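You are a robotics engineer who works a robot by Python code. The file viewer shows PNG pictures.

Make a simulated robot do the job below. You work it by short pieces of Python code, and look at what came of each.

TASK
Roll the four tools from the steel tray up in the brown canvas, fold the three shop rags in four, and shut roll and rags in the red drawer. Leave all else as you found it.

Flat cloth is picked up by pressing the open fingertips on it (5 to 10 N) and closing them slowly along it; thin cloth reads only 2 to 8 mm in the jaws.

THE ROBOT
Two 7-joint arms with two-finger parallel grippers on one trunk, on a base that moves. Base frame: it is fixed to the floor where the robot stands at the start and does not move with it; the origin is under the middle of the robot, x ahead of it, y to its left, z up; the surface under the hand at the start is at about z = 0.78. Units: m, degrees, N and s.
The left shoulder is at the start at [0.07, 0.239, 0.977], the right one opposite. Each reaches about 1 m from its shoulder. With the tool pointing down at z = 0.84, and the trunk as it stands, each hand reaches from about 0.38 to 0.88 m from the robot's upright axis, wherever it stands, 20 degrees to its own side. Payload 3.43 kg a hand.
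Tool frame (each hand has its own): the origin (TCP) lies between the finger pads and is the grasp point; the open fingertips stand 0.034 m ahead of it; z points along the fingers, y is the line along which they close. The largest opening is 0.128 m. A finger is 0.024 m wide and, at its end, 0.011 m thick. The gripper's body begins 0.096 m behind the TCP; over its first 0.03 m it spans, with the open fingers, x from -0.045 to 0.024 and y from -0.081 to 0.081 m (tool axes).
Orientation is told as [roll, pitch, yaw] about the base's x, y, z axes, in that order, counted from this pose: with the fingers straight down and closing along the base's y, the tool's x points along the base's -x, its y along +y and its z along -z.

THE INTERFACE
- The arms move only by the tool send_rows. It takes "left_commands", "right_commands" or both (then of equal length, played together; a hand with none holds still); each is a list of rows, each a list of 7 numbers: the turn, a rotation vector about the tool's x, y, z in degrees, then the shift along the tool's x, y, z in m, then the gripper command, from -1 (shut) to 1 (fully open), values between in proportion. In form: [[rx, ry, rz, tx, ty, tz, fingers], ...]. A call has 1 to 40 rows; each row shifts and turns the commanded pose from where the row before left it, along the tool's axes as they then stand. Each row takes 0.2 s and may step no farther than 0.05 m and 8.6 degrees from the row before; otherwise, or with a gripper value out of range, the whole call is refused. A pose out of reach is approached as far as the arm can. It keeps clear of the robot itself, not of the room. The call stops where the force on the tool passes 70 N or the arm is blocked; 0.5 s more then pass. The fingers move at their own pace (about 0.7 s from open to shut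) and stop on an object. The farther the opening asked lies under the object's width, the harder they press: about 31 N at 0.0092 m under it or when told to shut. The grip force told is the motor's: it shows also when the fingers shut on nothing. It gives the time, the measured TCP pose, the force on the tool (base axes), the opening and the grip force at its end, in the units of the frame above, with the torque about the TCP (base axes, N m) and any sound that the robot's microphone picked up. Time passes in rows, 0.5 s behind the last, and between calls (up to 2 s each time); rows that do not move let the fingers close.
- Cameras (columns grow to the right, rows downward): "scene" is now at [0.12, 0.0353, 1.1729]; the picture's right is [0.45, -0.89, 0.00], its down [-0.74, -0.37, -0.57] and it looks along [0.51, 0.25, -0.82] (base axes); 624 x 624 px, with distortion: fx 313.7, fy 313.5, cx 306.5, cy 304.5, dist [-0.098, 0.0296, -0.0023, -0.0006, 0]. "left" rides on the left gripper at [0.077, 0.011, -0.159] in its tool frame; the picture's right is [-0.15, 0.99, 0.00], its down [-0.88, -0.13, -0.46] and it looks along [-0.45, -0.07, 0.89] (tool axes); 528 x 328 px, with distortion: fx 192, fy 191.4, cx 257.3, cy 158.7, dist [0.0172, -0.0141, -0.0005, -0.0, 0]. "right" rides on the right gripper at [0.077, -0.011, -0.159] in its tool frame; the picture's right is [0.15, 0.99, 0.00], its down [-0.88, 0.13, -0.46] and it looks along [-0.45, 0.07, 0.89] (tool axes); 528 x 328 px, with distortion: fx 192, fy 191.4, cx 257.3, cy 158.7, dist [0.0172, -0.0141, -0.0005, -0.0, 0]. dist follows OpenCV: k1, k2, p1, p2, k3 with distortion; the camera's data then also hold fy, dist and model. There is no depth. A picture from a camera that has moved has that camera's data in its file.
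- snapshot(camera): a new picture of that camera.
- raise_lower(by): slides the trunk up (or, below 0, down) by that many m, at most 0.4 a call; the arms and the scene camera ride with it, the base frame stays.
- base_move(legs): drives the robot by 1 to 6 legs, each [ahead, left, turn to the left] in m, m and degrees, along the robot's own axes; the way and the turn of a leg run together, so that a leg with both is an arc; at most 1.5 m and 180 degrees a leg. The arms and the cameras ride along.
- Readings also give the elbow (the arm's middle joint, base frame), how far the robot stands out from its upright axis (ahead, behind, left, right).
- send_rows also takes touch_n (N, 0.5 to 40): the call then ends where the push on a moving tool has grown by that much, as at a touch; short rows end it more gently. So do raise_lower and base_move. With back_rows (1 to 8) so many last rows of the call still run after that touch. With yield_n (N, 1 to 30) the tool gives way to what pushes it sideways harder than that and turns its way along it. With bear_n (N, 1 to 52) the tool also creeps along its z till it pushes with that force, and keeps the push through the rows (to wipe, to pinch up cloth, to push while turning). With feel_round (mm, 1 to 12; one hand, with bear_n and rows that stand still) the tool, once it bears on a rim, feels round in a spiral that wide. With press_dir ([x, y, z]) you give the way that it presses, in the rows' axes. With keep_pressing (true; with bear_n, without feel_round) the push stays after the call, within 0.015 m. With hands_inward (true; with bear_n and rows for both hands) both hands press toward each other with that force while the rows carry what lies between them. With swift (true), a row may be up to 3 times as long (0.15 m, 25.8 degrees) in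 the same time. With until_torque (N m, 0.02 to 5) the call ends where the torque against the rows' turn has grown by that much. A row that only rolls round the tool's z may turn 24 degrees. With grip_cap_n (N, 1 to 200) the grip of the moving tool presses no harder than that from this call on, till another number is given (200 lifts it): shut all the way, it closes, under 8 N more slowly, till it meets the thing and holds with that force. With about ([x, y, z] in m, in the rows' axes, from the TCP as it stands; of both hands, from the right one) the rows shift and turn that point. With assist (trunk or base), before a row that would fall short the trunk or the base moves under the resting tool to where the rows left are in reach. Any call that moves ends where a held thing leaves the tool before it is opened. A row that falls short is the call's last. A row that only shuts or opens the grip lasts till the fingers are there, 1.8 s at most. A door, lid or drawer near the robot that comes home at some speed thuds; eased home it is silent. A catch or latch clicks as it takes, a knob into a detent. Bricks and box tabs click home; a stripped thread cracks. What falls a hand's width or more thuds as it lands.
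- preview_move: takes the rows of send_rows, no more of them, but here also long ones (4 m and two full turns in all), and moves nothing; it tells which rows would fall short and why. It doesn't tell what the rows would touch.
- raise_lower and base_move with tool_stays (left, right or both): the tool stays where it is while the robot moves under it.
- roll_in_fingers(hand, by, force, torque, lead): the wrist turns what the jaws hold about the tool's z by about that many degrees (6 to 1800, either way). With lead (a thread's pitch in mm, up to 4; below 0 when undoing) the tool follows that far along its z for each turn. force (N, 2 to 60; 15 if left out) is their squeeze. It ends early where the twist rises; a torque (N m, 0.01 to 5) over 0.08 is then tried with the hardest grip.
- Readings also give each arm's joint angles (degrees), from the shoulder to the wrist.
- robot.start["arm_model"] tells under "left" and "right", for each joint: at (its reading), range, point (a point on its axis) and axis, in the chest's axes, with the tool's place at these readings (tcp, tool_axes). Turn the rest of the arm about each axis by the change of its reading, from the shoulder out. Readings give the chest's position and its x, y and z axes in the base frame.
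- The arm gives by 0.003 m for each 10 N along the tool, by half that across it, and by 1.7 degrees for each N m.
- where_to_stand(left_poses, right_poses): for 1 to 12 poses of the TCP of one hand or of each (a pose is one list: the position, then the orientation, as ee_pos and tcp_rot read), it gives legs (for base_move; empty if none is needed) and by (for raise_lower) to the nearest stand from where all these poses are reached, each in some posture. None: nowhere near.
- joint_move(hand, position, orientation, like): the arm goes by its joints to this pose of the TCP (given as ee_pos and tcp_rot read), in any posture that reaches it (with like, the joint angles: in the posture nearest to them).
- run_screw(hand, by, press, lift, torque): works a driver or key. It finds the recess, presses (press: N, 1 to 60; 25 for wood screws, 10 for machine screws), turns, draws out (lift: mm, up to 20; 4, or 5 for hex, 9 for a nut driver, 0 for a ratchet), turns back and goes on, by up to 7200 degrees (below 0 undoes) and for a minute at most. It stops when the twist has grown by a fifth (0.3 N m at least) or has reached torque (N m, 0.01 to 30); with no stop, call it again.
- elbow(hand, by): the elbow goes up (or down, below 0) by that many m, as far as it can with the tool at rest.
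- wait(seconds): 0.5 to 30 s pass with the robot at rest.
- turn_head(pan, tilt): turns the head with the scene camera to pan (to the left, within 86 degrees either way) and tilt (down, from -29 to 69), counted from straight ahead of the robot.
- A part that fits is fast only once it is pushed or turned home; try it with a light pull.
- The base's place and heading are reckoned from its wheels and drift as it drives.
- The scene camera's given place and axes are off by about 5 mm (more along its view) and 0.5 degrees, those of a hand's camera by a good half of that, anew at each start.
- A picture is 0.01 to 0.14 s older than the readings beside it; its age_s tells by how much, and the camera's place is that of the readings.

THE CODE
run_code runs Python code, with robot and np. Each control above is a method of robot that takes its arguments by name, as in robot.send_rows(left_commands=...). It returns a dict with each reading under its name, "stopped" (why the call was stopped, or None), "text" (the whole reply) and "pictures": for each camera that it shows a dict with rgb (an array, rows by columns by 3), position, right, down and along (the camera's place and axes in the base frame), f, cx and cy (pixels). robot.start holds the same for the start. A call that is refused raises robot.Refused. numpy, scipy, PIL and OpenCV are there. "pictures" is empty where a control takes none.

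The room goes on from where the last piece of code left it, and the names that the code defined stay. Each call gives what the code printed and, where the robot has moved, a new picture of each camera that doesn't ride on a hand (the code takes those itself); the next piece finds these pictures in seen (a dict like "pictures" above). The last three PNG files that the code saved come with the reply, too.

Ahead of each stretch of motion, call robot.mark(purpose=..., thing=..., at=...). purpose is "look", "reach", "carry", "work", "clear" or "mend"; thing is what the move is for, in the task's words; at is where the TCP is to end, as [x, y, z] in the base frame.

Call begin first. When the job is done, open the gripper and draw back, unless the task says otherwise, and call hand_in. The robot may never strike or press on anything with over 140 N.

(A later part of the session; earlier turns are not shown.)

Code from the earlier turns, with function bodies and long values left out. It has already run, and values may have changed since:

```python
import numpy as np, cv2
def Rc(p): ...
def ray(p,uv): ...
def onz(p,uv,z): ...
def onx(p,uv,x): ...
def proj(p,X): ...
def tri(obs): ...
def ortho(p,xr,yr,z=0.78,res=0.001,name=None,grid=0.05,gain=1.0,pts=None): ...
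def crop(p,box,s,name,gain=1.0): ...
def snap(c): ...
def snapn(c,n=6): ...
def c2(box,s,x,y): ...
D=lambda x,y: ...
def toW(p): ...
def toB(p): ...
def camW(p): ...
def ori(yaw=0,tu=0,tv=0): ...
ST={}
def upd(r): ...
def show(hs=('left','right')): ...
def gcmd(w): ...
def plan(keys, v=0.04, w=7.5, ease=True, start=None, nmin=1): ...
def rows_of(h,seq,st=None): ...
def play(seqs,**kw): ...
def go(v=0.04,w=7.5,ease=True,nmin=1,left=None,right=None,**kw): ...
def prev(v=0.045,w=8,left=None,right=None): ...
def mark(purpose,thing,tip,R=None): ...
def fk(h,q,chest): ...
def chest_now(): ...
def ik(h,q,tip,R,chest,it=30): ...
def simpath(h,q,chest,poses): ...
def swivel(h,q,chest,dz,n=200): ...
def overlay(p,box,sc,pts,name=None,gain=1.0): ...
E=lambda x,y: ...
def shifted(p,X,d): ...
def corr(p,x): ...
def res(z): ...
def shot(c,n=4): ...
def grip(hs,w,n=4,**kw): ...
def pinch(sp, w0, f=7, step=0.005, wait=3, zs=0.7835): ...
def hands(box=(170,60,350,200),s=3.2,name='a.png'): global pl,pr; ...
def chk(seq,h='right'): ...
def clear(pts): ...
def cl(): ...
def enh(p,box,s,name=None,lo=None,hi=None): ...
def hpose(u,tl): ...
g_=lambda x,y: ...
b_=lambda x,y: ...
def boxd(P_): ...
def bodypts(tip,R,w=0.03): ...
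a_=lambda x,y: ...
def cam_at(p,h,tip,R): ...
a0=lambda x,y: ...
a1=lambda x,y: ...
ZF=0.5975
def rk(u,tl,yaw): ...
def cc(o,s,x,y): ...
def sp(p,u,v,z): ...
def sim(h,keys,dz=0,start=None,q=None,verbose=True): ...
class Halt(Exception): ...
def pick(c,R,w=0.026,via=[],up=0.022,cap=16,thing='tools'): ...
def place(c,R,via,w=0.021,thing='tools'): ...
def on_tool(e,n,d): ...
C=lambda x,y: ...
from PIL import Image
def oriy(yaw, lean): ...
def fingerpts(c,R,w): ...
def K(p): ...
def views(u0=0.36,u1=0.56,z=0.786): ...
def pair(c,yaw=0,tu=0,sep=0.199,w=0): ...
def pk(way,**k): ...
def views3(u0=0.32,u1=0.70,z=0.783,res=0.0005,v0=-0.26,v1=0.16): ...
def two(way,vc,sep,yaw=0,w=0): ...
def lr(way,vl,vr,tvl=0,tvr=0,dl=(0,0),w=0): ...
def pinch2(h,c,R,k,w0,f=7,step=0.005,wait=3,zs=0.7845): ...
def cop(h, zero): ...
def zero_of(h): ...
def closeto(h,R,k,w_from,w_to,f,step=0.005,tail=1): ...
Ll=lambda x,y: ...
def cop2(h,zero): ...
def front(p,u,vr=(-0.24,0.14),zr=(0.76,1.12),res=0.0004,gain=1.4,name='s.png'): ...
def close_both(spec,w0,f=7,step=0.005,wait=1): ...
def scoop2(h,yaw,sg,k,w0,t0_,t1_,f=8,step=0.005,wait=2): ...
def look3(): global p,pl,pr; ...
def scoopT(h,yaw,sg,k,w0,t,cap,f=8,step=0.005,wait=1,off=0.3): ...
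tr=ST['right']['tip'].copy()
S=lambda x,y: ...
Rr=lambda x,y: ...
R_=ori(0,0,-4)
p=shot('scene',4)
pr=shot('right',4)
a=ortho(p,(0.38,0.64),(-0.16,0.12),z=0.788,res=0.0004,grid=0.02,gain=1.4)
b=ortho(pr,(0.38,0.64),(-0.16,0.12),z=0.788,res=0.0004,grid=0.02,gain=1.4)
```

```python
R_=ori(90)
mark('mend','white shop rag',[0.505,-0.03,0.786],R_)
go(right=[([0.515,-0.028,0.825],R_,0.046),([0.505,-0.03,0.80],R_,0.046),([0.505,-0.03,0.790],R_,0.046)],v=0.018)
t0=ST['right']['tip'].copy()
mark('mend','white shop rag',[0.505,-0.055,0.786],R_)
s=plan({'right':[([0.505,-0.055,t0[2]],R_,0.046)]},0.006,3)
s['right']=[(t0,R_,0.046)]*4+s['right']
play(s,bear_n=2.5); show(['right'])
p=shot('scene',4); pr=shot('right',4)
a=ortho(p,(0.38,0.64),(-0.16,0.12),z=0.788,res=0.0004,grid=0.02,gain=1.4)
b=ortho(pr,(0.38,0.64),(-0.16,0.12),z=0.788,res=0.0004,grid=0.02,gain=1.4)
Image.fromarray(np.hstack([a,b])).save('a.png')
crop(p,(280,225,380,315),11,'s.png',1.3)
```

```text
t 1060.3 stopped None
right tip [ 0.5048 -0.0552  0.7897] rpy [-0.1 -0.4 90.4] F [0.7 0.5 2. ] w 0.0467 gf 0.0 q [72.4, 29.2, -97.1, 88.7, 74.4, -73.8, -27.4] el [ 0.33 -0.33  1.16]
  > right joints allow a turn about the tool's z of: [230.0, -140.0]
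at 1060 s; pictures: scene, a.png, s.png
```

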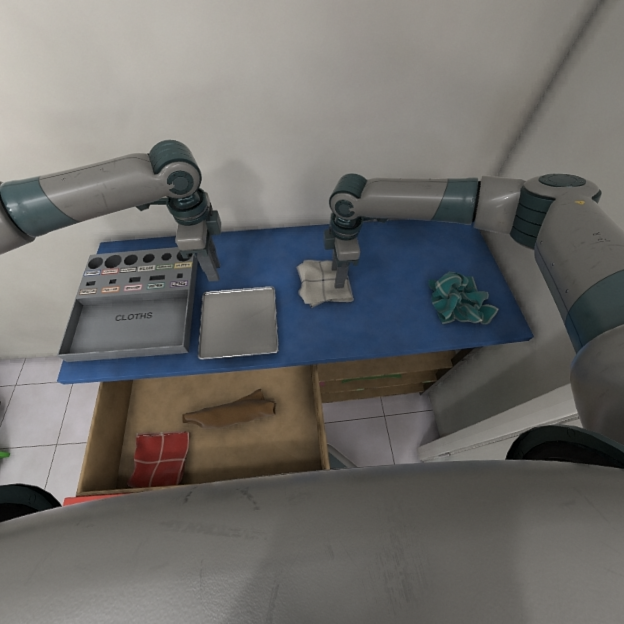

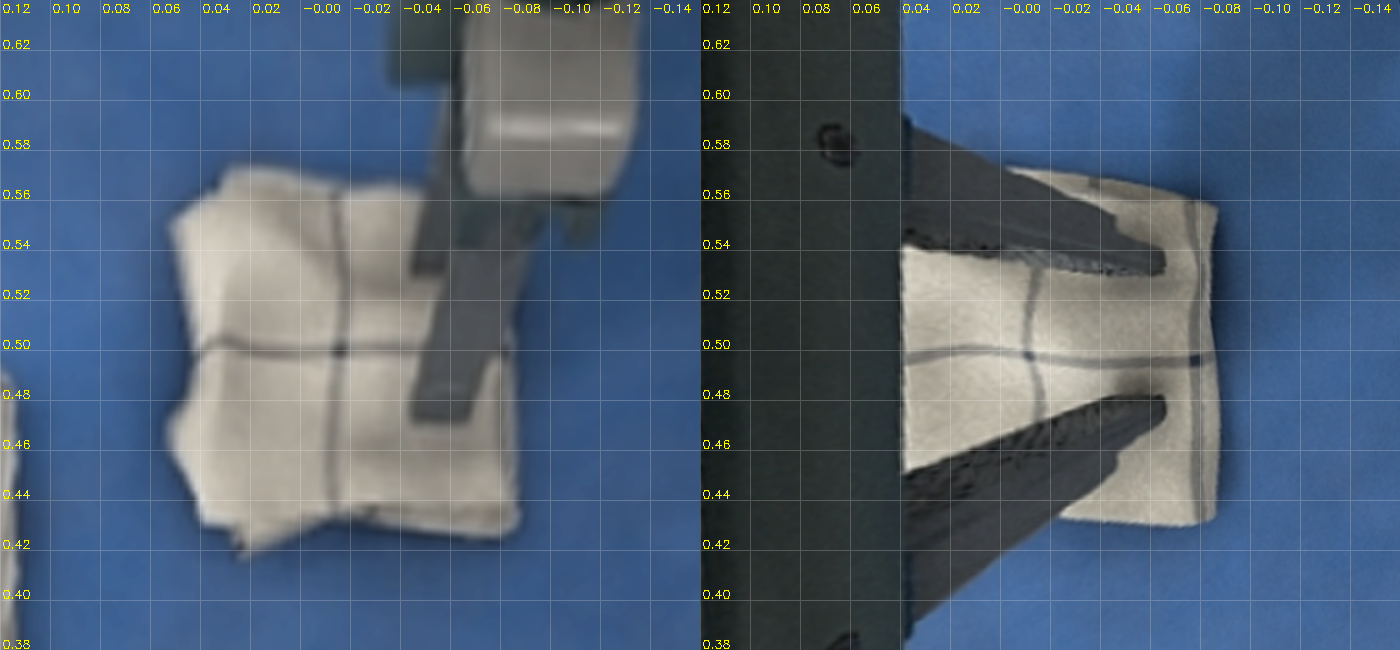

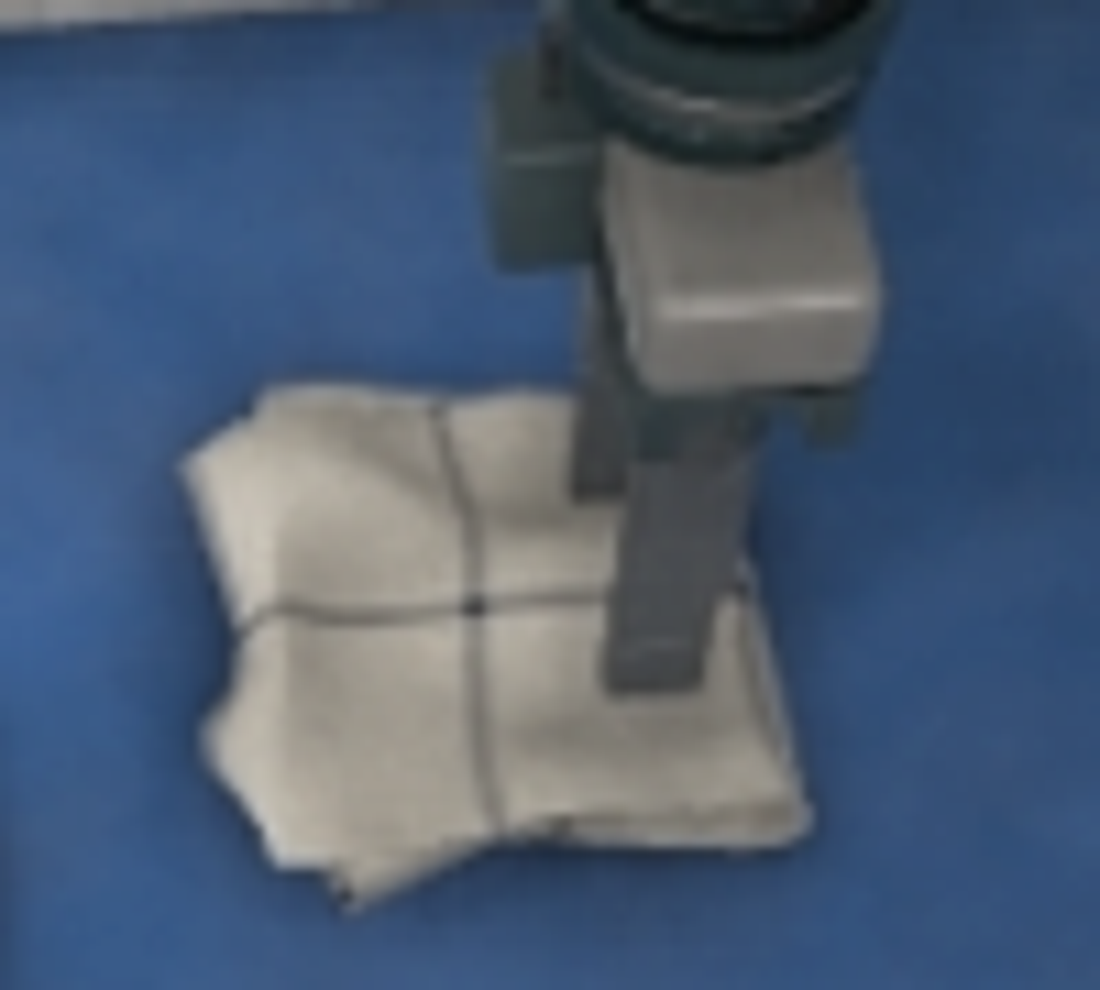

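```python
t0=ST['right']['tip'].copy()
mark('mend','white shop rag',[0.509,-0.071,0.786],R_)
play(plan({'right':[([0.509,-0.071,t0[2]],R_,0.046)]},0.005,3),bear_n=2.5); show(['right'])
t0=ST['right']['tip'].copy()
mark('reach','white shop rag',[0.556,-0.03,0.84],R_)
go(right=[(t0+[0,0,0.022],R_,0.046),([0.535,-0.05,0.835],R_,0.046),([0.556,-0.03,0.84],ori(90,-2),0.046)],v=0.022)
p=shot('scene',6); pr=shot('right',6)
a=ortho(p,(0.38,0.64),(-0.16,0.12),z=0.788,res=0.0004,grid=0.02,gain=1.4)
b=ortho(pr,(0.38,0.64),(-0.16,0.12),z=0.788,res=0.0004,grid=0.02,gain=1.4)
Image.fromarray(np.hstack([a,b])).save('a.png')
crop(pr,(190,50,390,220),5,'b.png',1.4); crop(p,(280,225,380,315),11,'s.png',1.3)
```

```text
t 1062.3 stopped None
right tip [ 0.509  -0.0712  0.7894] rpy [ 0.   0.1 89.7] F [-0.4  0.6  1.5] w 0.0441 gf 0.5 q [72.5, 30.3, -97.0, 88.1, 74.6, -74.0, -28.5] el [ 0.32 -0.34  1.16]
  > right joints allow a turn about the tool's z of: [210.0, -140.0]
at 1064 s; pictures: scene, a.png, b.png, s.png
```

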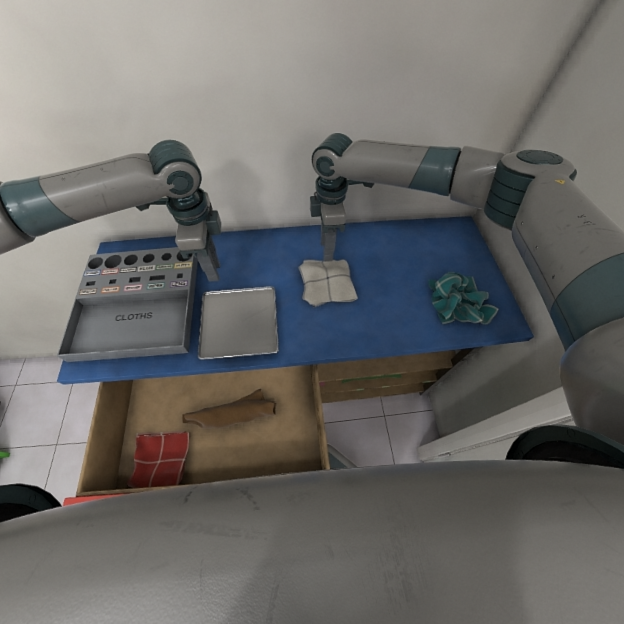

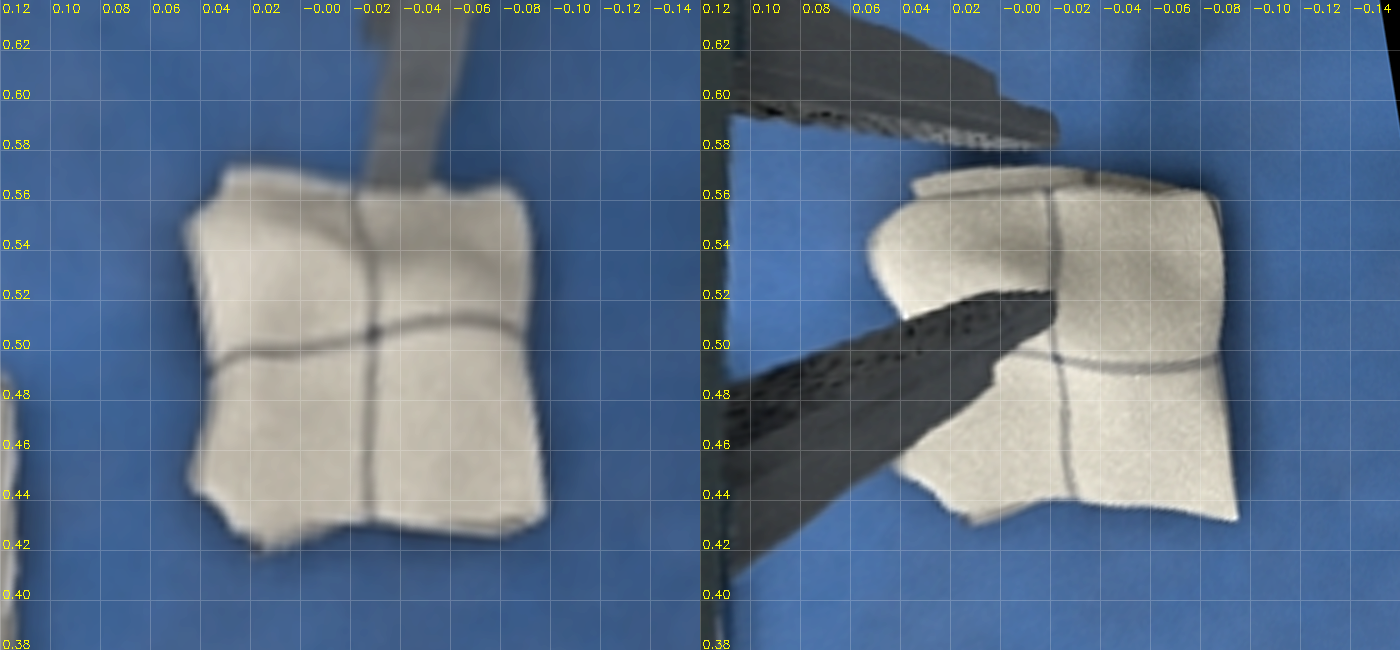

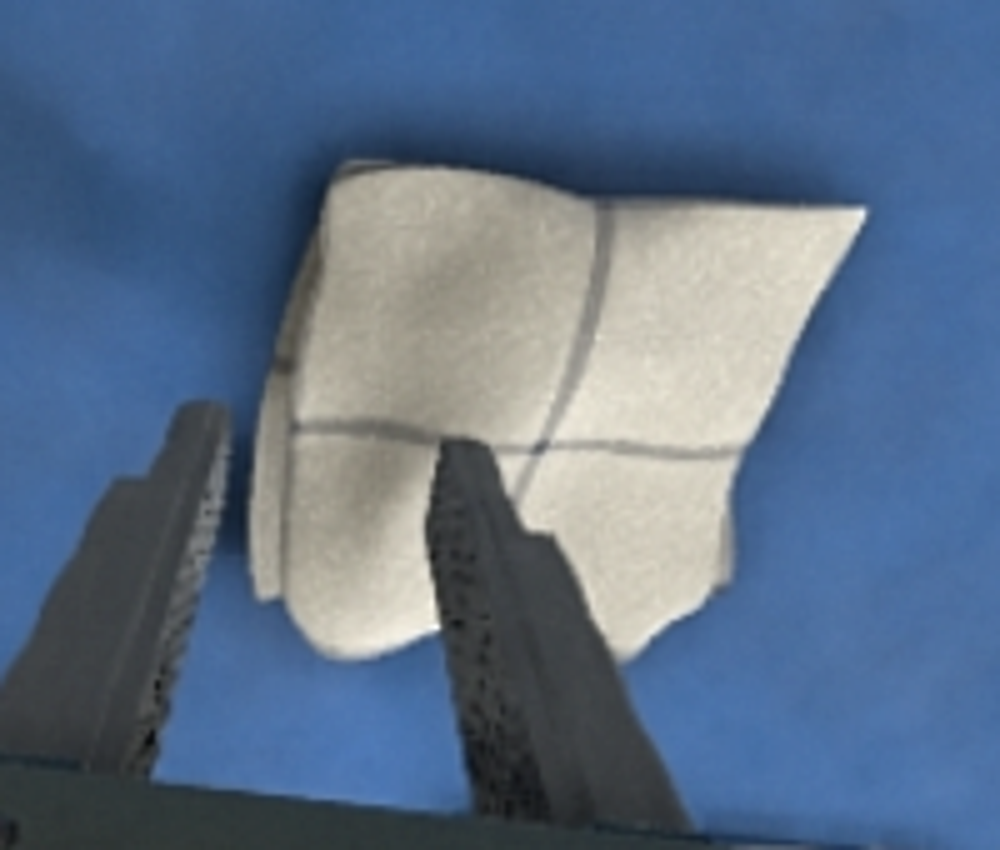

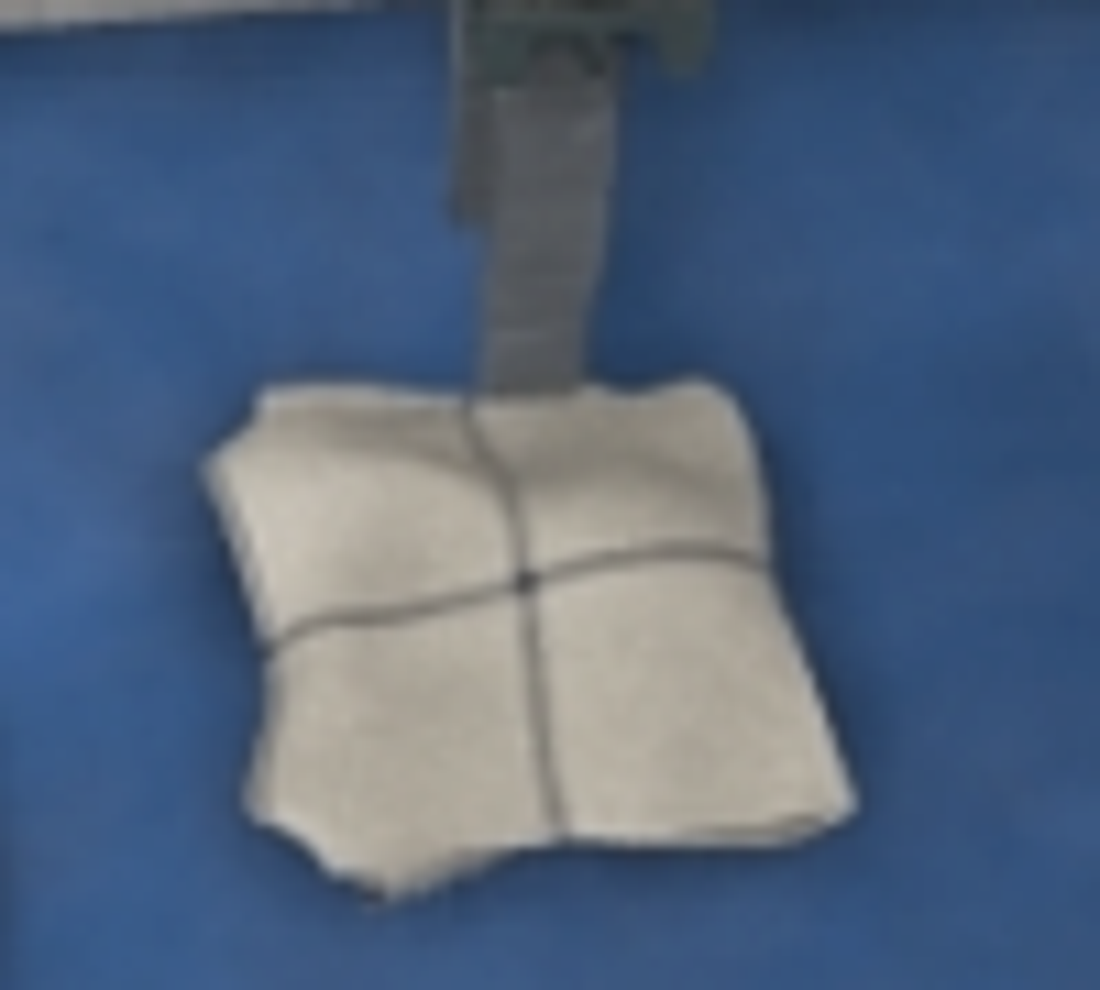

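```python
def scoopU(h,yaw,sg,k,w0,t,cap,f=8,step=0.005,wait=3,off=0.3):
    n=int(np.ceil(w0/step)); ws=[w0]*wait+list(np.linspace(w0,0,n+1)[1:])+[0,0]
    tip0=ST[h]['tip'].copy(); y=ori(yaw)[:,1]; seq=[]
    for w_ in ws:
        tl_=min(cap,np.degrees(np.arctan(t/(w_+0.014)))+off)
        seq.append((tip0+k*y*(w0-max(w_,0.010))/2,ori(yaw,sg*tl_),w_))
    play({h:seq},bear_n=f); show([h])
Rr_=ori(90,-4.5); cR=[0.5555,-0.026]
mark('reach','white shop rag',cR+[0.783],Rr_)
go(right=[(cR+[0.80],Rr_,0.046),(cR+[0.7855],Rr_,0.046)],v=0.016)
mark('work','white shop rag',cR+[0.783],Rr_)
scoopU('right',90,-1,1,0.046,0.0044,7.0,f=7)
tr=ST['right']['tip'].copy()
mark('carry','white shop rag',tr+[-0.012,0,0.05],ori(90))
go(right=[(tr+[-0.012,0,0.05],ori(90),0)],v=0.016); show(['right'])
p=shot('scene'); pr=shot('right'); crop(pr,(170,30,390,210),5,'a.png',1.4); crop(p,(280,225,380,315),11,'s.png',1.3)
pl=shot('left'); crop(pl,(230,130,400,230),6,'b.png',1.4)
```

```text
t 1070.1 stopped None
right tip [ 0.5386 -0.0263  0.7828] rpy [ 6.7 -0.1 89.7] F [3.5 0.3 6.2] w 0.003 gf 31.1 q [71.9, 20.2, -94.7, 70.6, 82.5, -78.1, -37.8] el [ 0.35 -0.27  1.15]
  > right joints allow a turn about the tool's z of: [210.0, -130.0]
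t 1071.6 stopped None
right tip [ 0.5254 -0.0268  0.8303] rpy [ 0.3  0.1 90.2] F [ 0.1 -0.2  0.3] w 0.003 gf 30.9 q [75.2, 25.4, -94.4, 85.7, 77.1, -78.5, -27.7] el [ 0.34 -0.3   1.18]
  > right joints allow a turn about the tool's z of: [220.0, -140.0]
at 1072 s; pictures: scene, a.png, s.png, b.png
```

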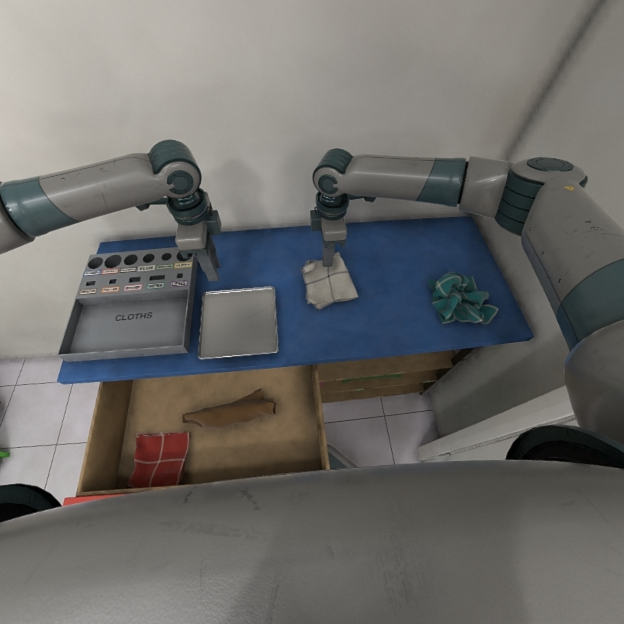

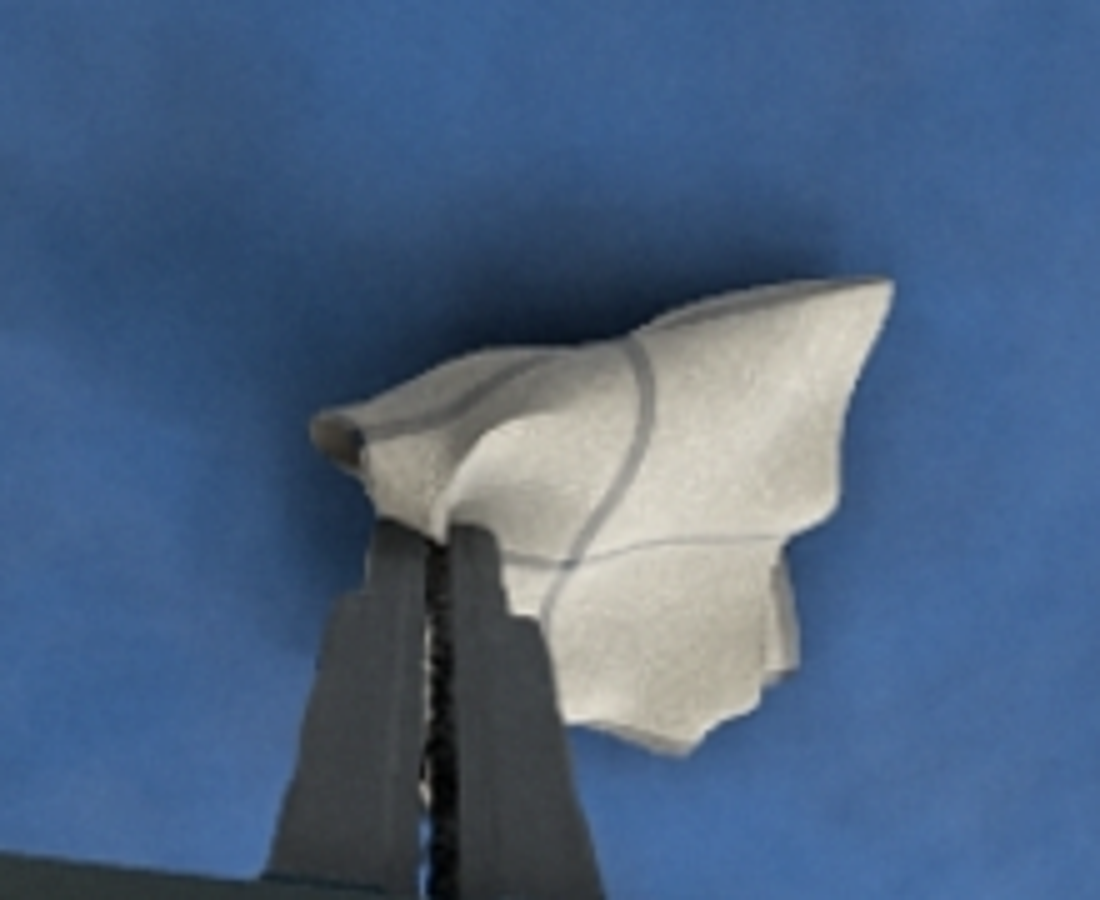

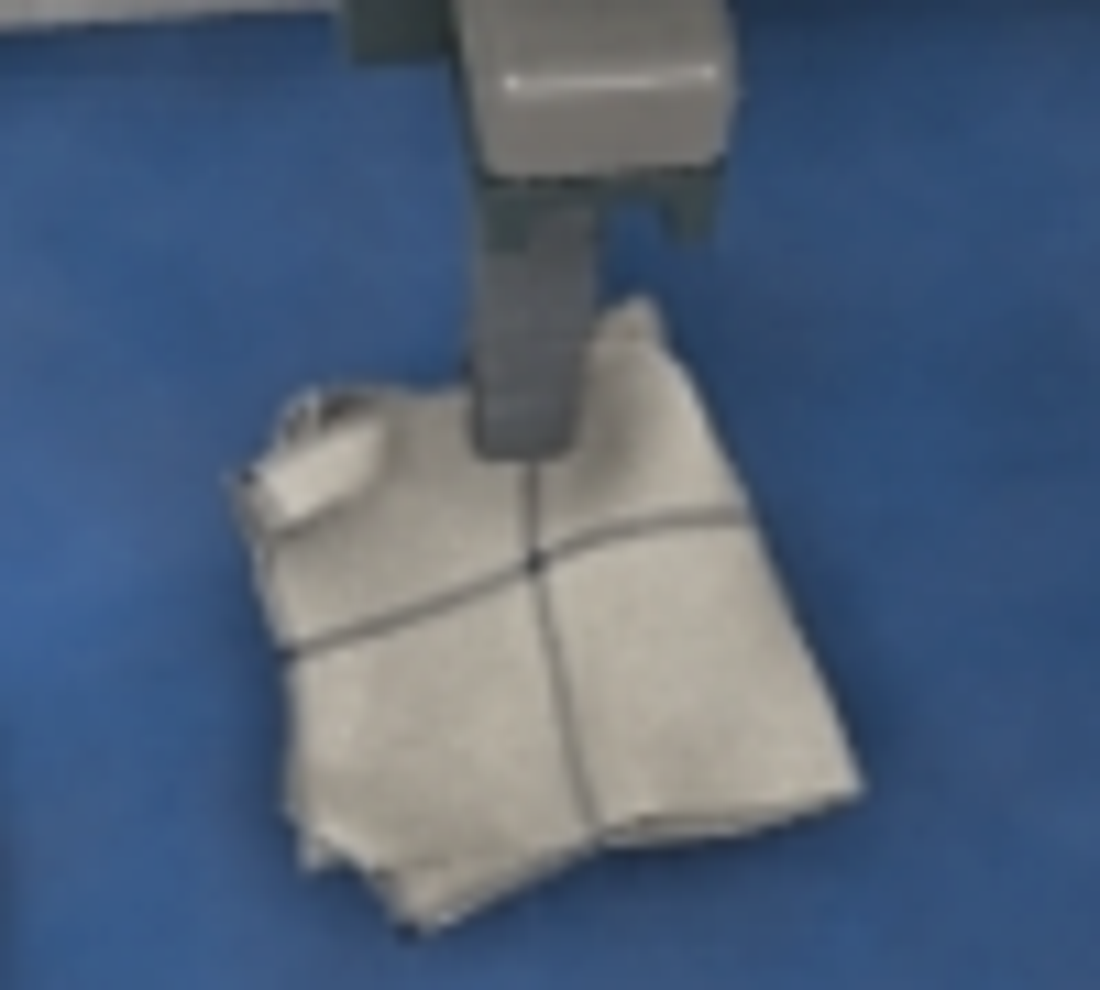

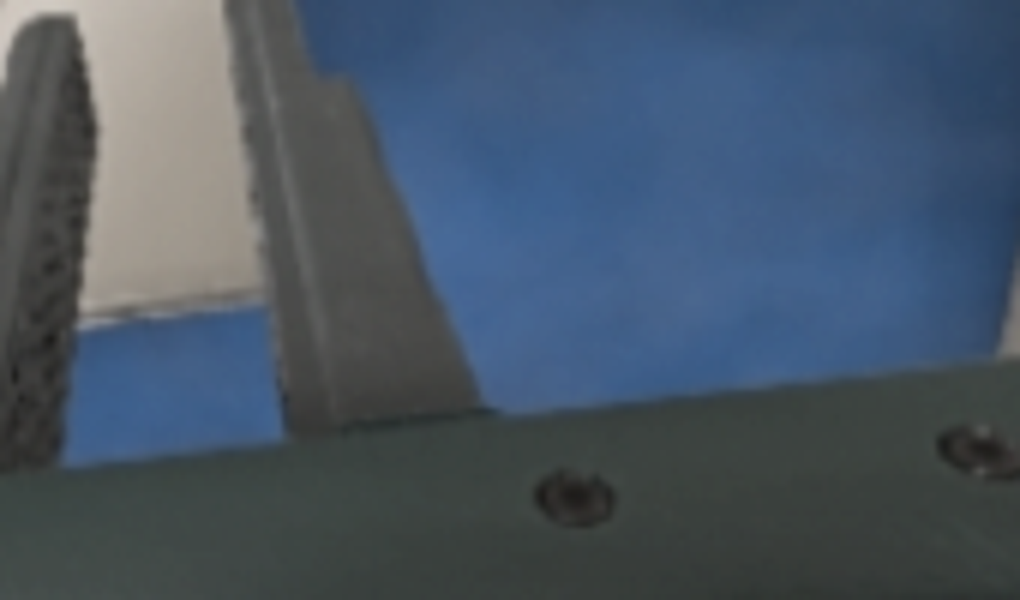

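```python
mark('carry','white shop rag',[0.495,-0.027,0.872],ori(90))
go(right=[([0.497,-0.027,0.868],ori(90),0)],v=0.016); show(['right'])
p=shot('scene',6); pr=shot('right',6); crop(pr,(170,30,390,210),5,'a.png',1.4); crop(p,(280,225,380,315),11,'s.png',1.3)
```

```text
t 1073.0 stopped None
right tip [ 0.4972 -0.027   0.8678] rpy [ 0.3  0.1 90.2] F [1.  0.  0.6] w 0.003 gf 31.2 q [78.0, 28.1, -94.2, 94.5, 78.5, -81.3, -22.3] el [ 0.34 -0.32  1.2 ]
  > right joints allow a turn about the tool's z of: [200.0, -150.0]
at 1073 s; pictures: scene, a.png, s.png
```

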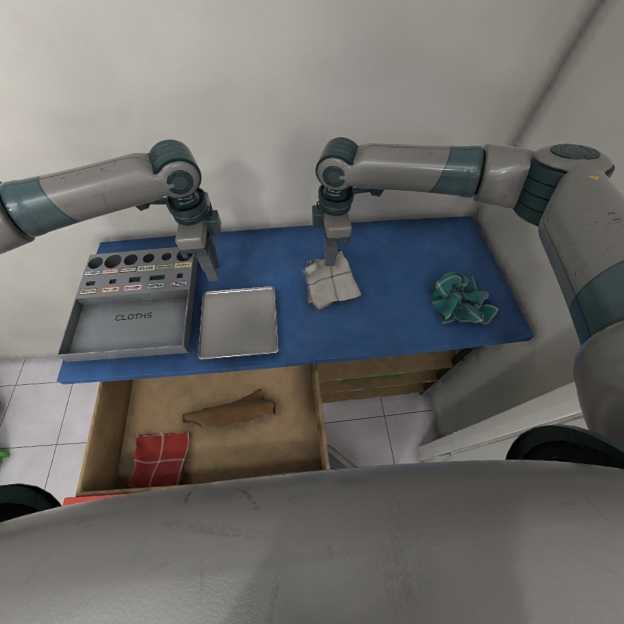

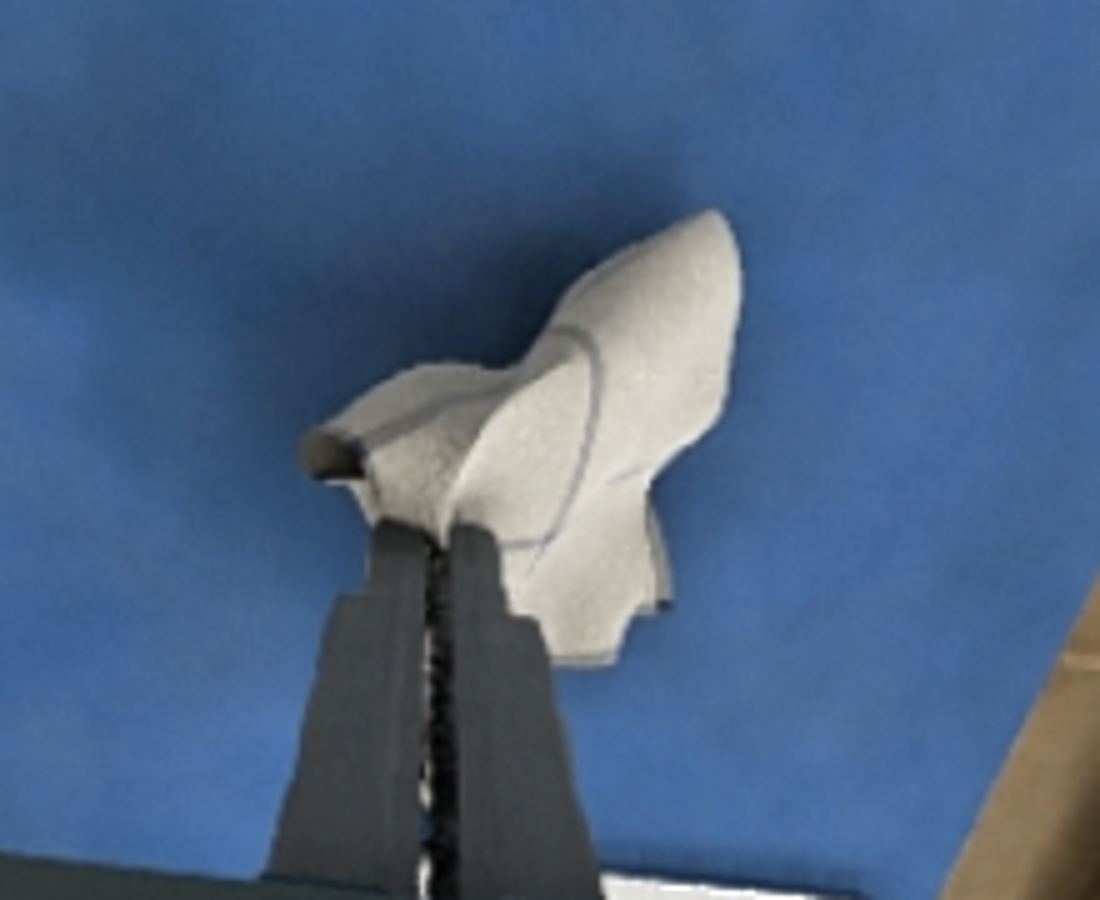

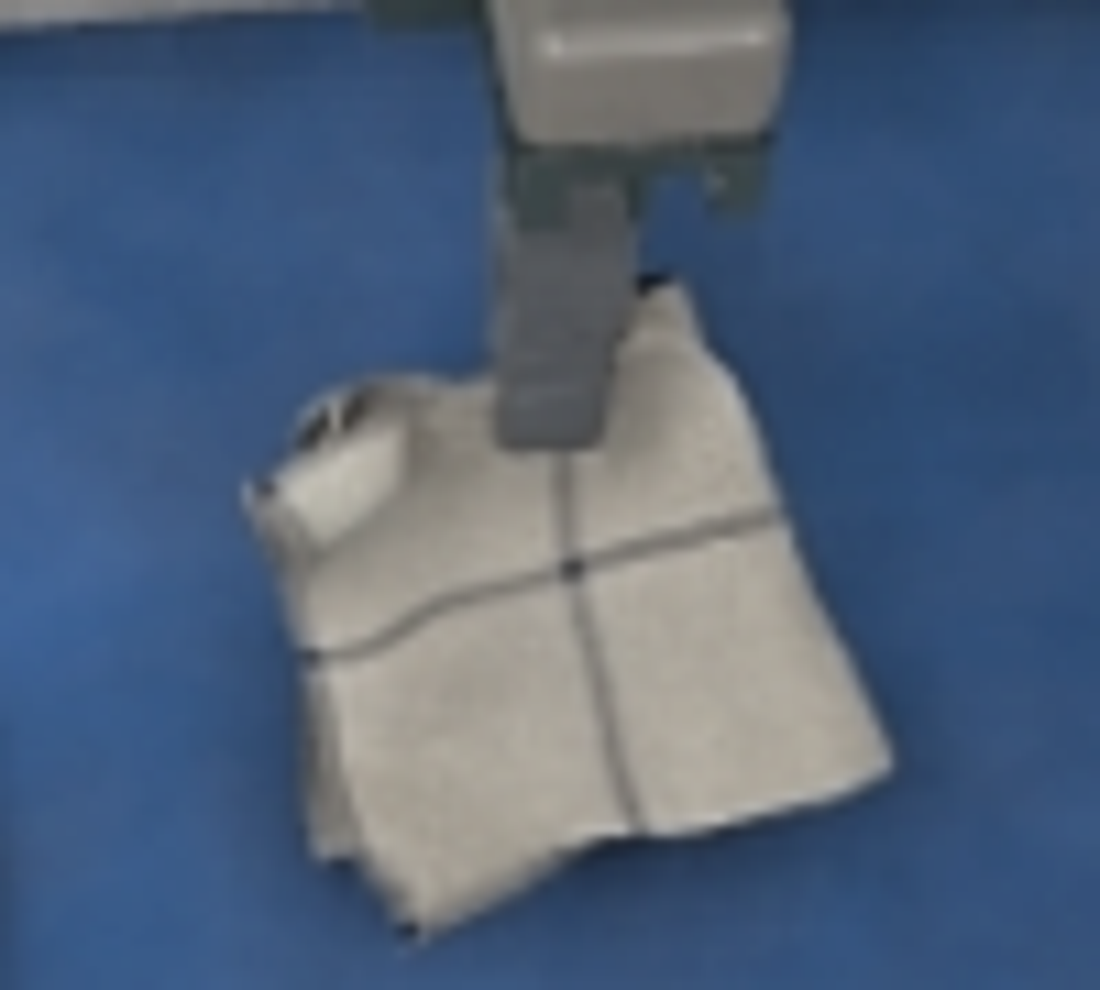

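```python
kk=[([0.475,-0.025,0.925],ori(90),0),([0.36,0.01,0.945],ori(120),0),([0.215,0.06,0.93],ori(162,-3),0),([0.145,0.08,0.84],ori(178,-3),0),([0.122,0.085,0.745],ori(180),0)]
k4=[([0.122,0.12,0.67],ori(180),0),([0.122,0.16,0.615],ori(180),0),([0.122,0.195,0.615],ori(180),0)]
q,o=sim('right',kk+k4); prev(right=kk+k4)
for k in kk[2:]+k4: print(boxd(bodypts(np.array(k[0]),k[1],0.004)))
if max(x[1] for x in o)<0.002 and min(x[0] for x in o)>0.02:
    mark('carry','white shop rag',kk[-1][0],kk[-1][1])
    go(right=kk,v=0.026); show(['right'])
    p=shot('scene',4); crop(p,(200,370,360,500),7,'s.png',1.4)
    pr=shot('right',4); crop(pr,(150,20,390,220),5,'a.png',1.4)
    pl=shot('left',4); crop(pl,(30,90,200,230),6,'b.png',1.6)
```

```text
right [ 0.475 -0.025  0.925] clear 0.112 err 0.000 [ 82.  30. -92. 101.  82. -85. -18.] [ 0.34 -0.33  1.23]
right [0.36  0.01  0.945] clear 0.111 err 0.000 [ 84.  29. -94. 121.  82. -87. -27.] [ 0.35 -0.33  1.24]
right [0.215 0.06  0.93 ] clear 0.123 err 0.000 [ 81.  17. -98. 136.  79. -87. -42.] [ 0.37 -0.25  1.21]
right [0.145 0.08  0.84 ] clear 0.174 err 0.000 [  71.   10. -110.  137.   63.  -87.  -47.] [ 0.36 -0.19  1.13]
right [0.122 0.085 0.745] clear 0.196 err 0.000 [  62.    8. -120.  129.   47.  -85.  -48.] [ 0.33 -0.18  1.07]
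right [0.122 0.12  0.67 ] clear 0.204 err 0.000 [  56.    4. -123.  116.   43.  -79.  -53.] [ 0.3  -0.15  1.03]
right [0.122 0.16  0.615] clear 0.212 err 0.000 [  51.   -0. -123.  103.   42.  -75.  -57.] [ 0.28 -0.12  1.  ]
right [0.122 0.195 0.615] clear 0.212 err 0.000 [  50.   -4. -122.   98.   44.  -75.  -59.] [ 0.27 -0.09  0.99]
20 rows: every row is in reach
[0.189, 0.259, 0.22, 0.504, 0.301]
[0.151, 0.148, 0.131, 0.444, 0.265]
[0.144, 0.068, 0.044, 0.4, 0.245]
[0.08, 0.053, 0.055, 0.347, 0.196]
[0.047, 0.031, 0.043, 0.303, 0.161]
[0.047, 0.031, 0.078, 0.268, 0.133]
t 1078.2 stopped None
right tip [0.1229 0.0871 0.744 ] rpy [  0.    0.1 179.9] F [ 0.3 -0.1  1.1] w 0.003 gf 31.4 q [62.3, 7.3, -120.6, 129.6, 47.0, -84.9, -47.4] el [ 0.33 -0.18  1.07]
  > right joints allow a turn about the tool's z of: [260.0, -150.0]
at 1079 s; pictures: scene, s.png, a.png, b.png
```

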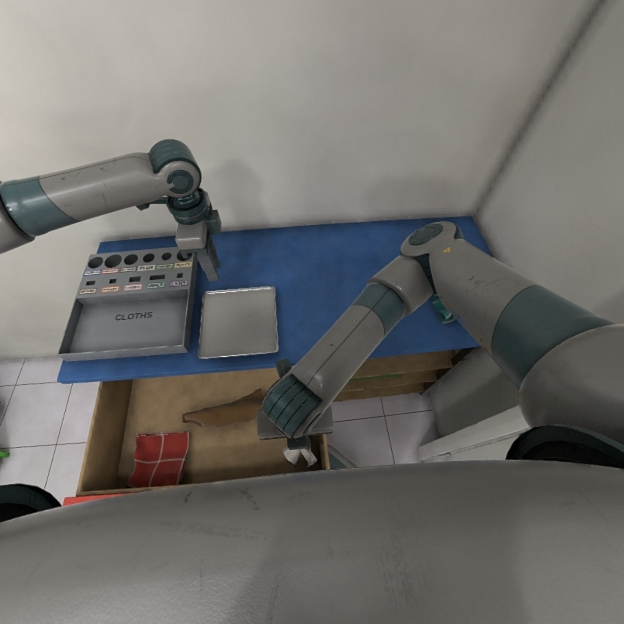

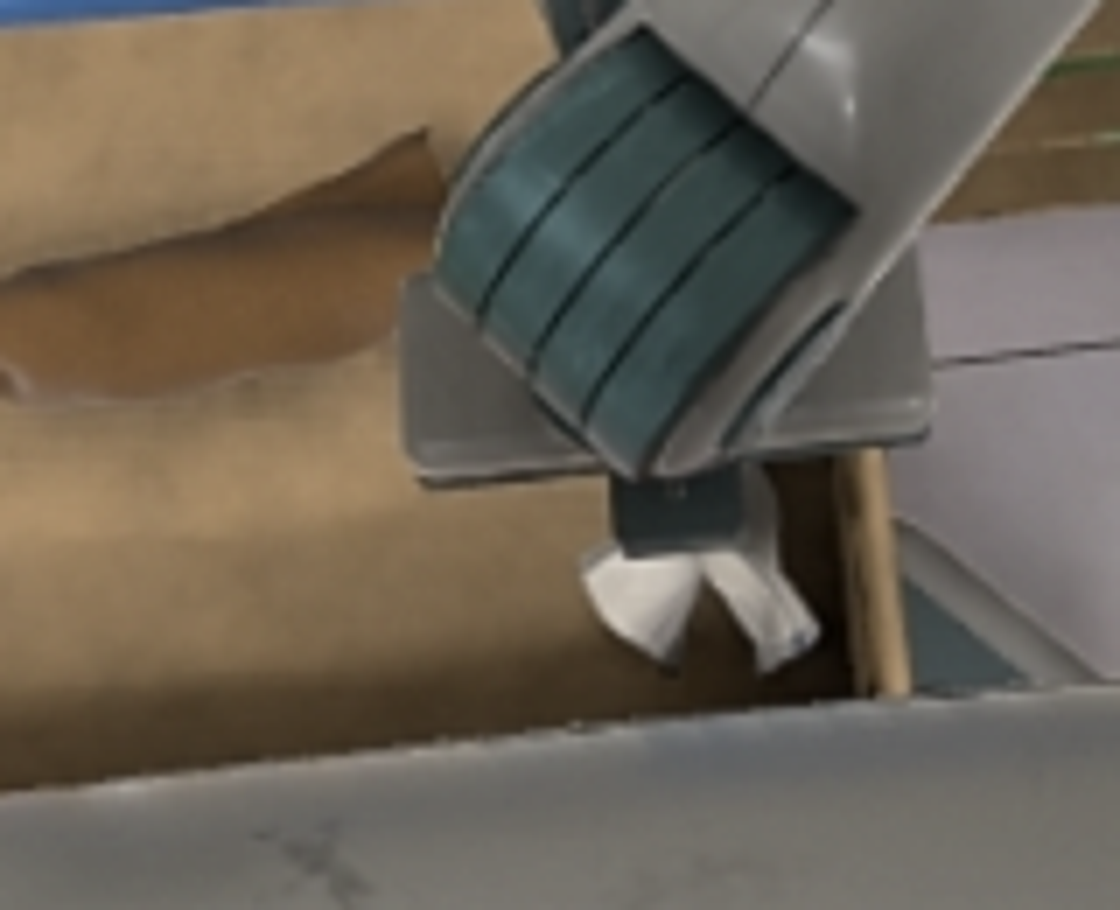

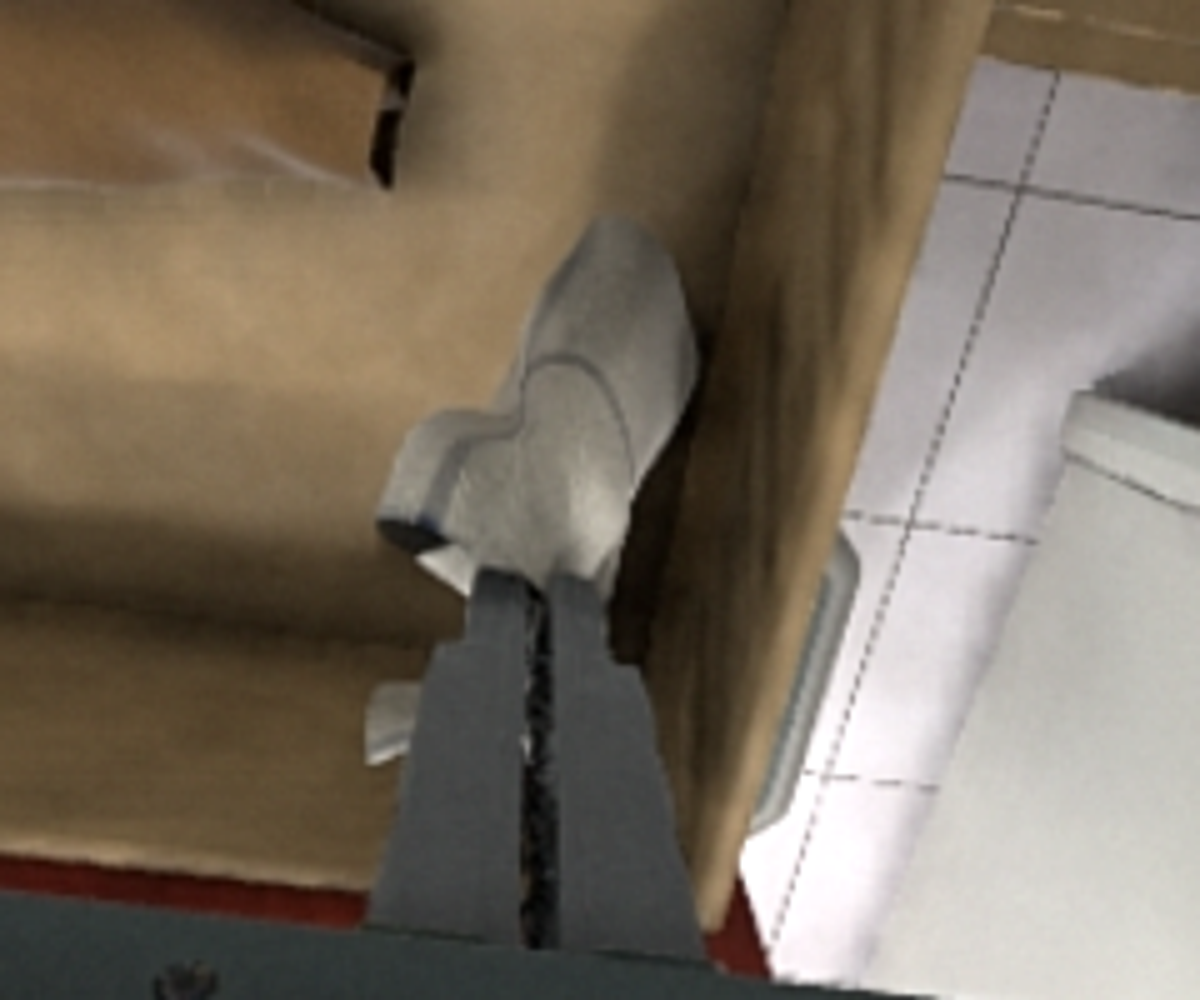

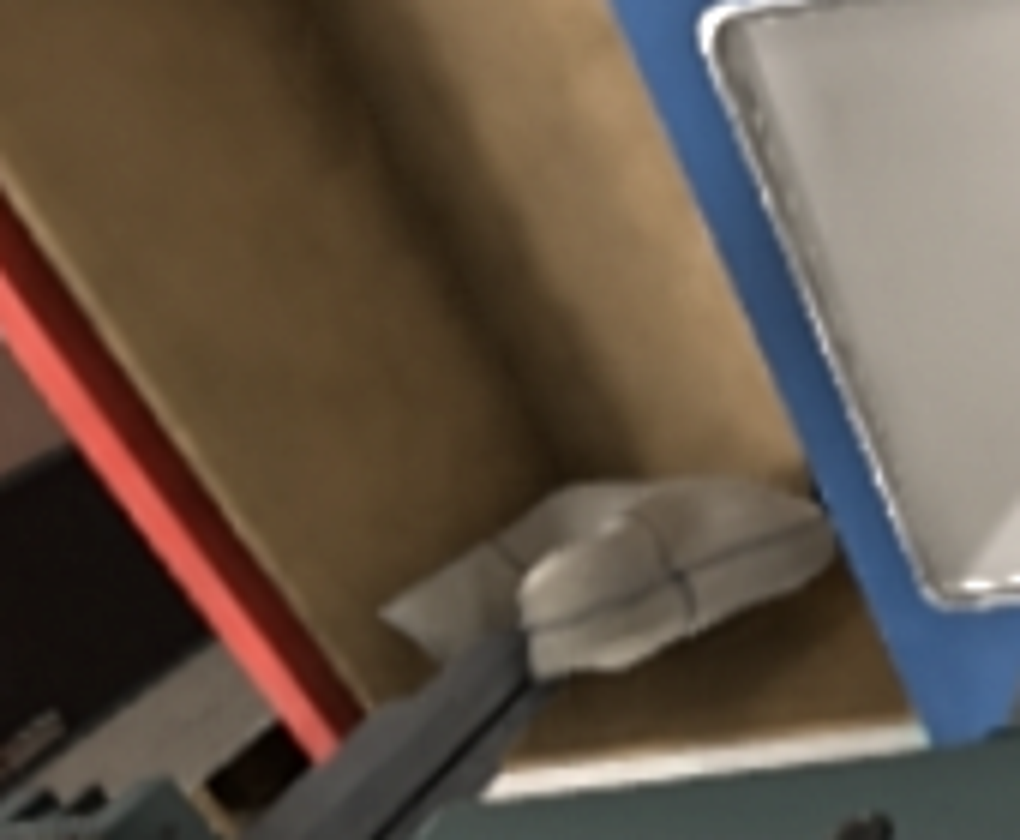

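```python
k4=[([0.126,0.080,0.716],ori(180),0),([0.126,0.104,0.695],ori(180,0,-3),0),([0.125,0.140,0.655],ori(180,0,-6),0),([0.124,0.160,0.622],ori(180,0,-8),0)]
prev(right=k4)
mark('carry','white shop rag',k4[-1][0],k4[-1][1])
go(right=k4,v=0.014); show(['right'])
p=shot('scene',4); crop(p,(200,370,360,500),7,'s.png',1.4)
pr=shot('right',4); crop(pr,(150,20,390,220),5,'a.png',1.4)
ortho(pr,(0.02,0.26),(0.02,0.28),z=ZF+0.008,res=0.0003,grid=0.02,gain=1.5,name='b.png')
```

```text
4 rows: every row is in reach
t 1081.7 stopped None
right tip [0.1248 0.16   0.6218] rpy [  7.8   0.1 179.9] F [0.1 0.2 0.8] w 0.003 gf 30.6 q [52.3, -5.7, -123.9, 99.4, 50.2, -79.9, -57.0] el [ 0.28 -0.08  1.01]
  > right joints allow a turn about the tool's z of: [280.0, -120.0]
at 1082 s; pictures: scene, s.png, a.png, b.png
```

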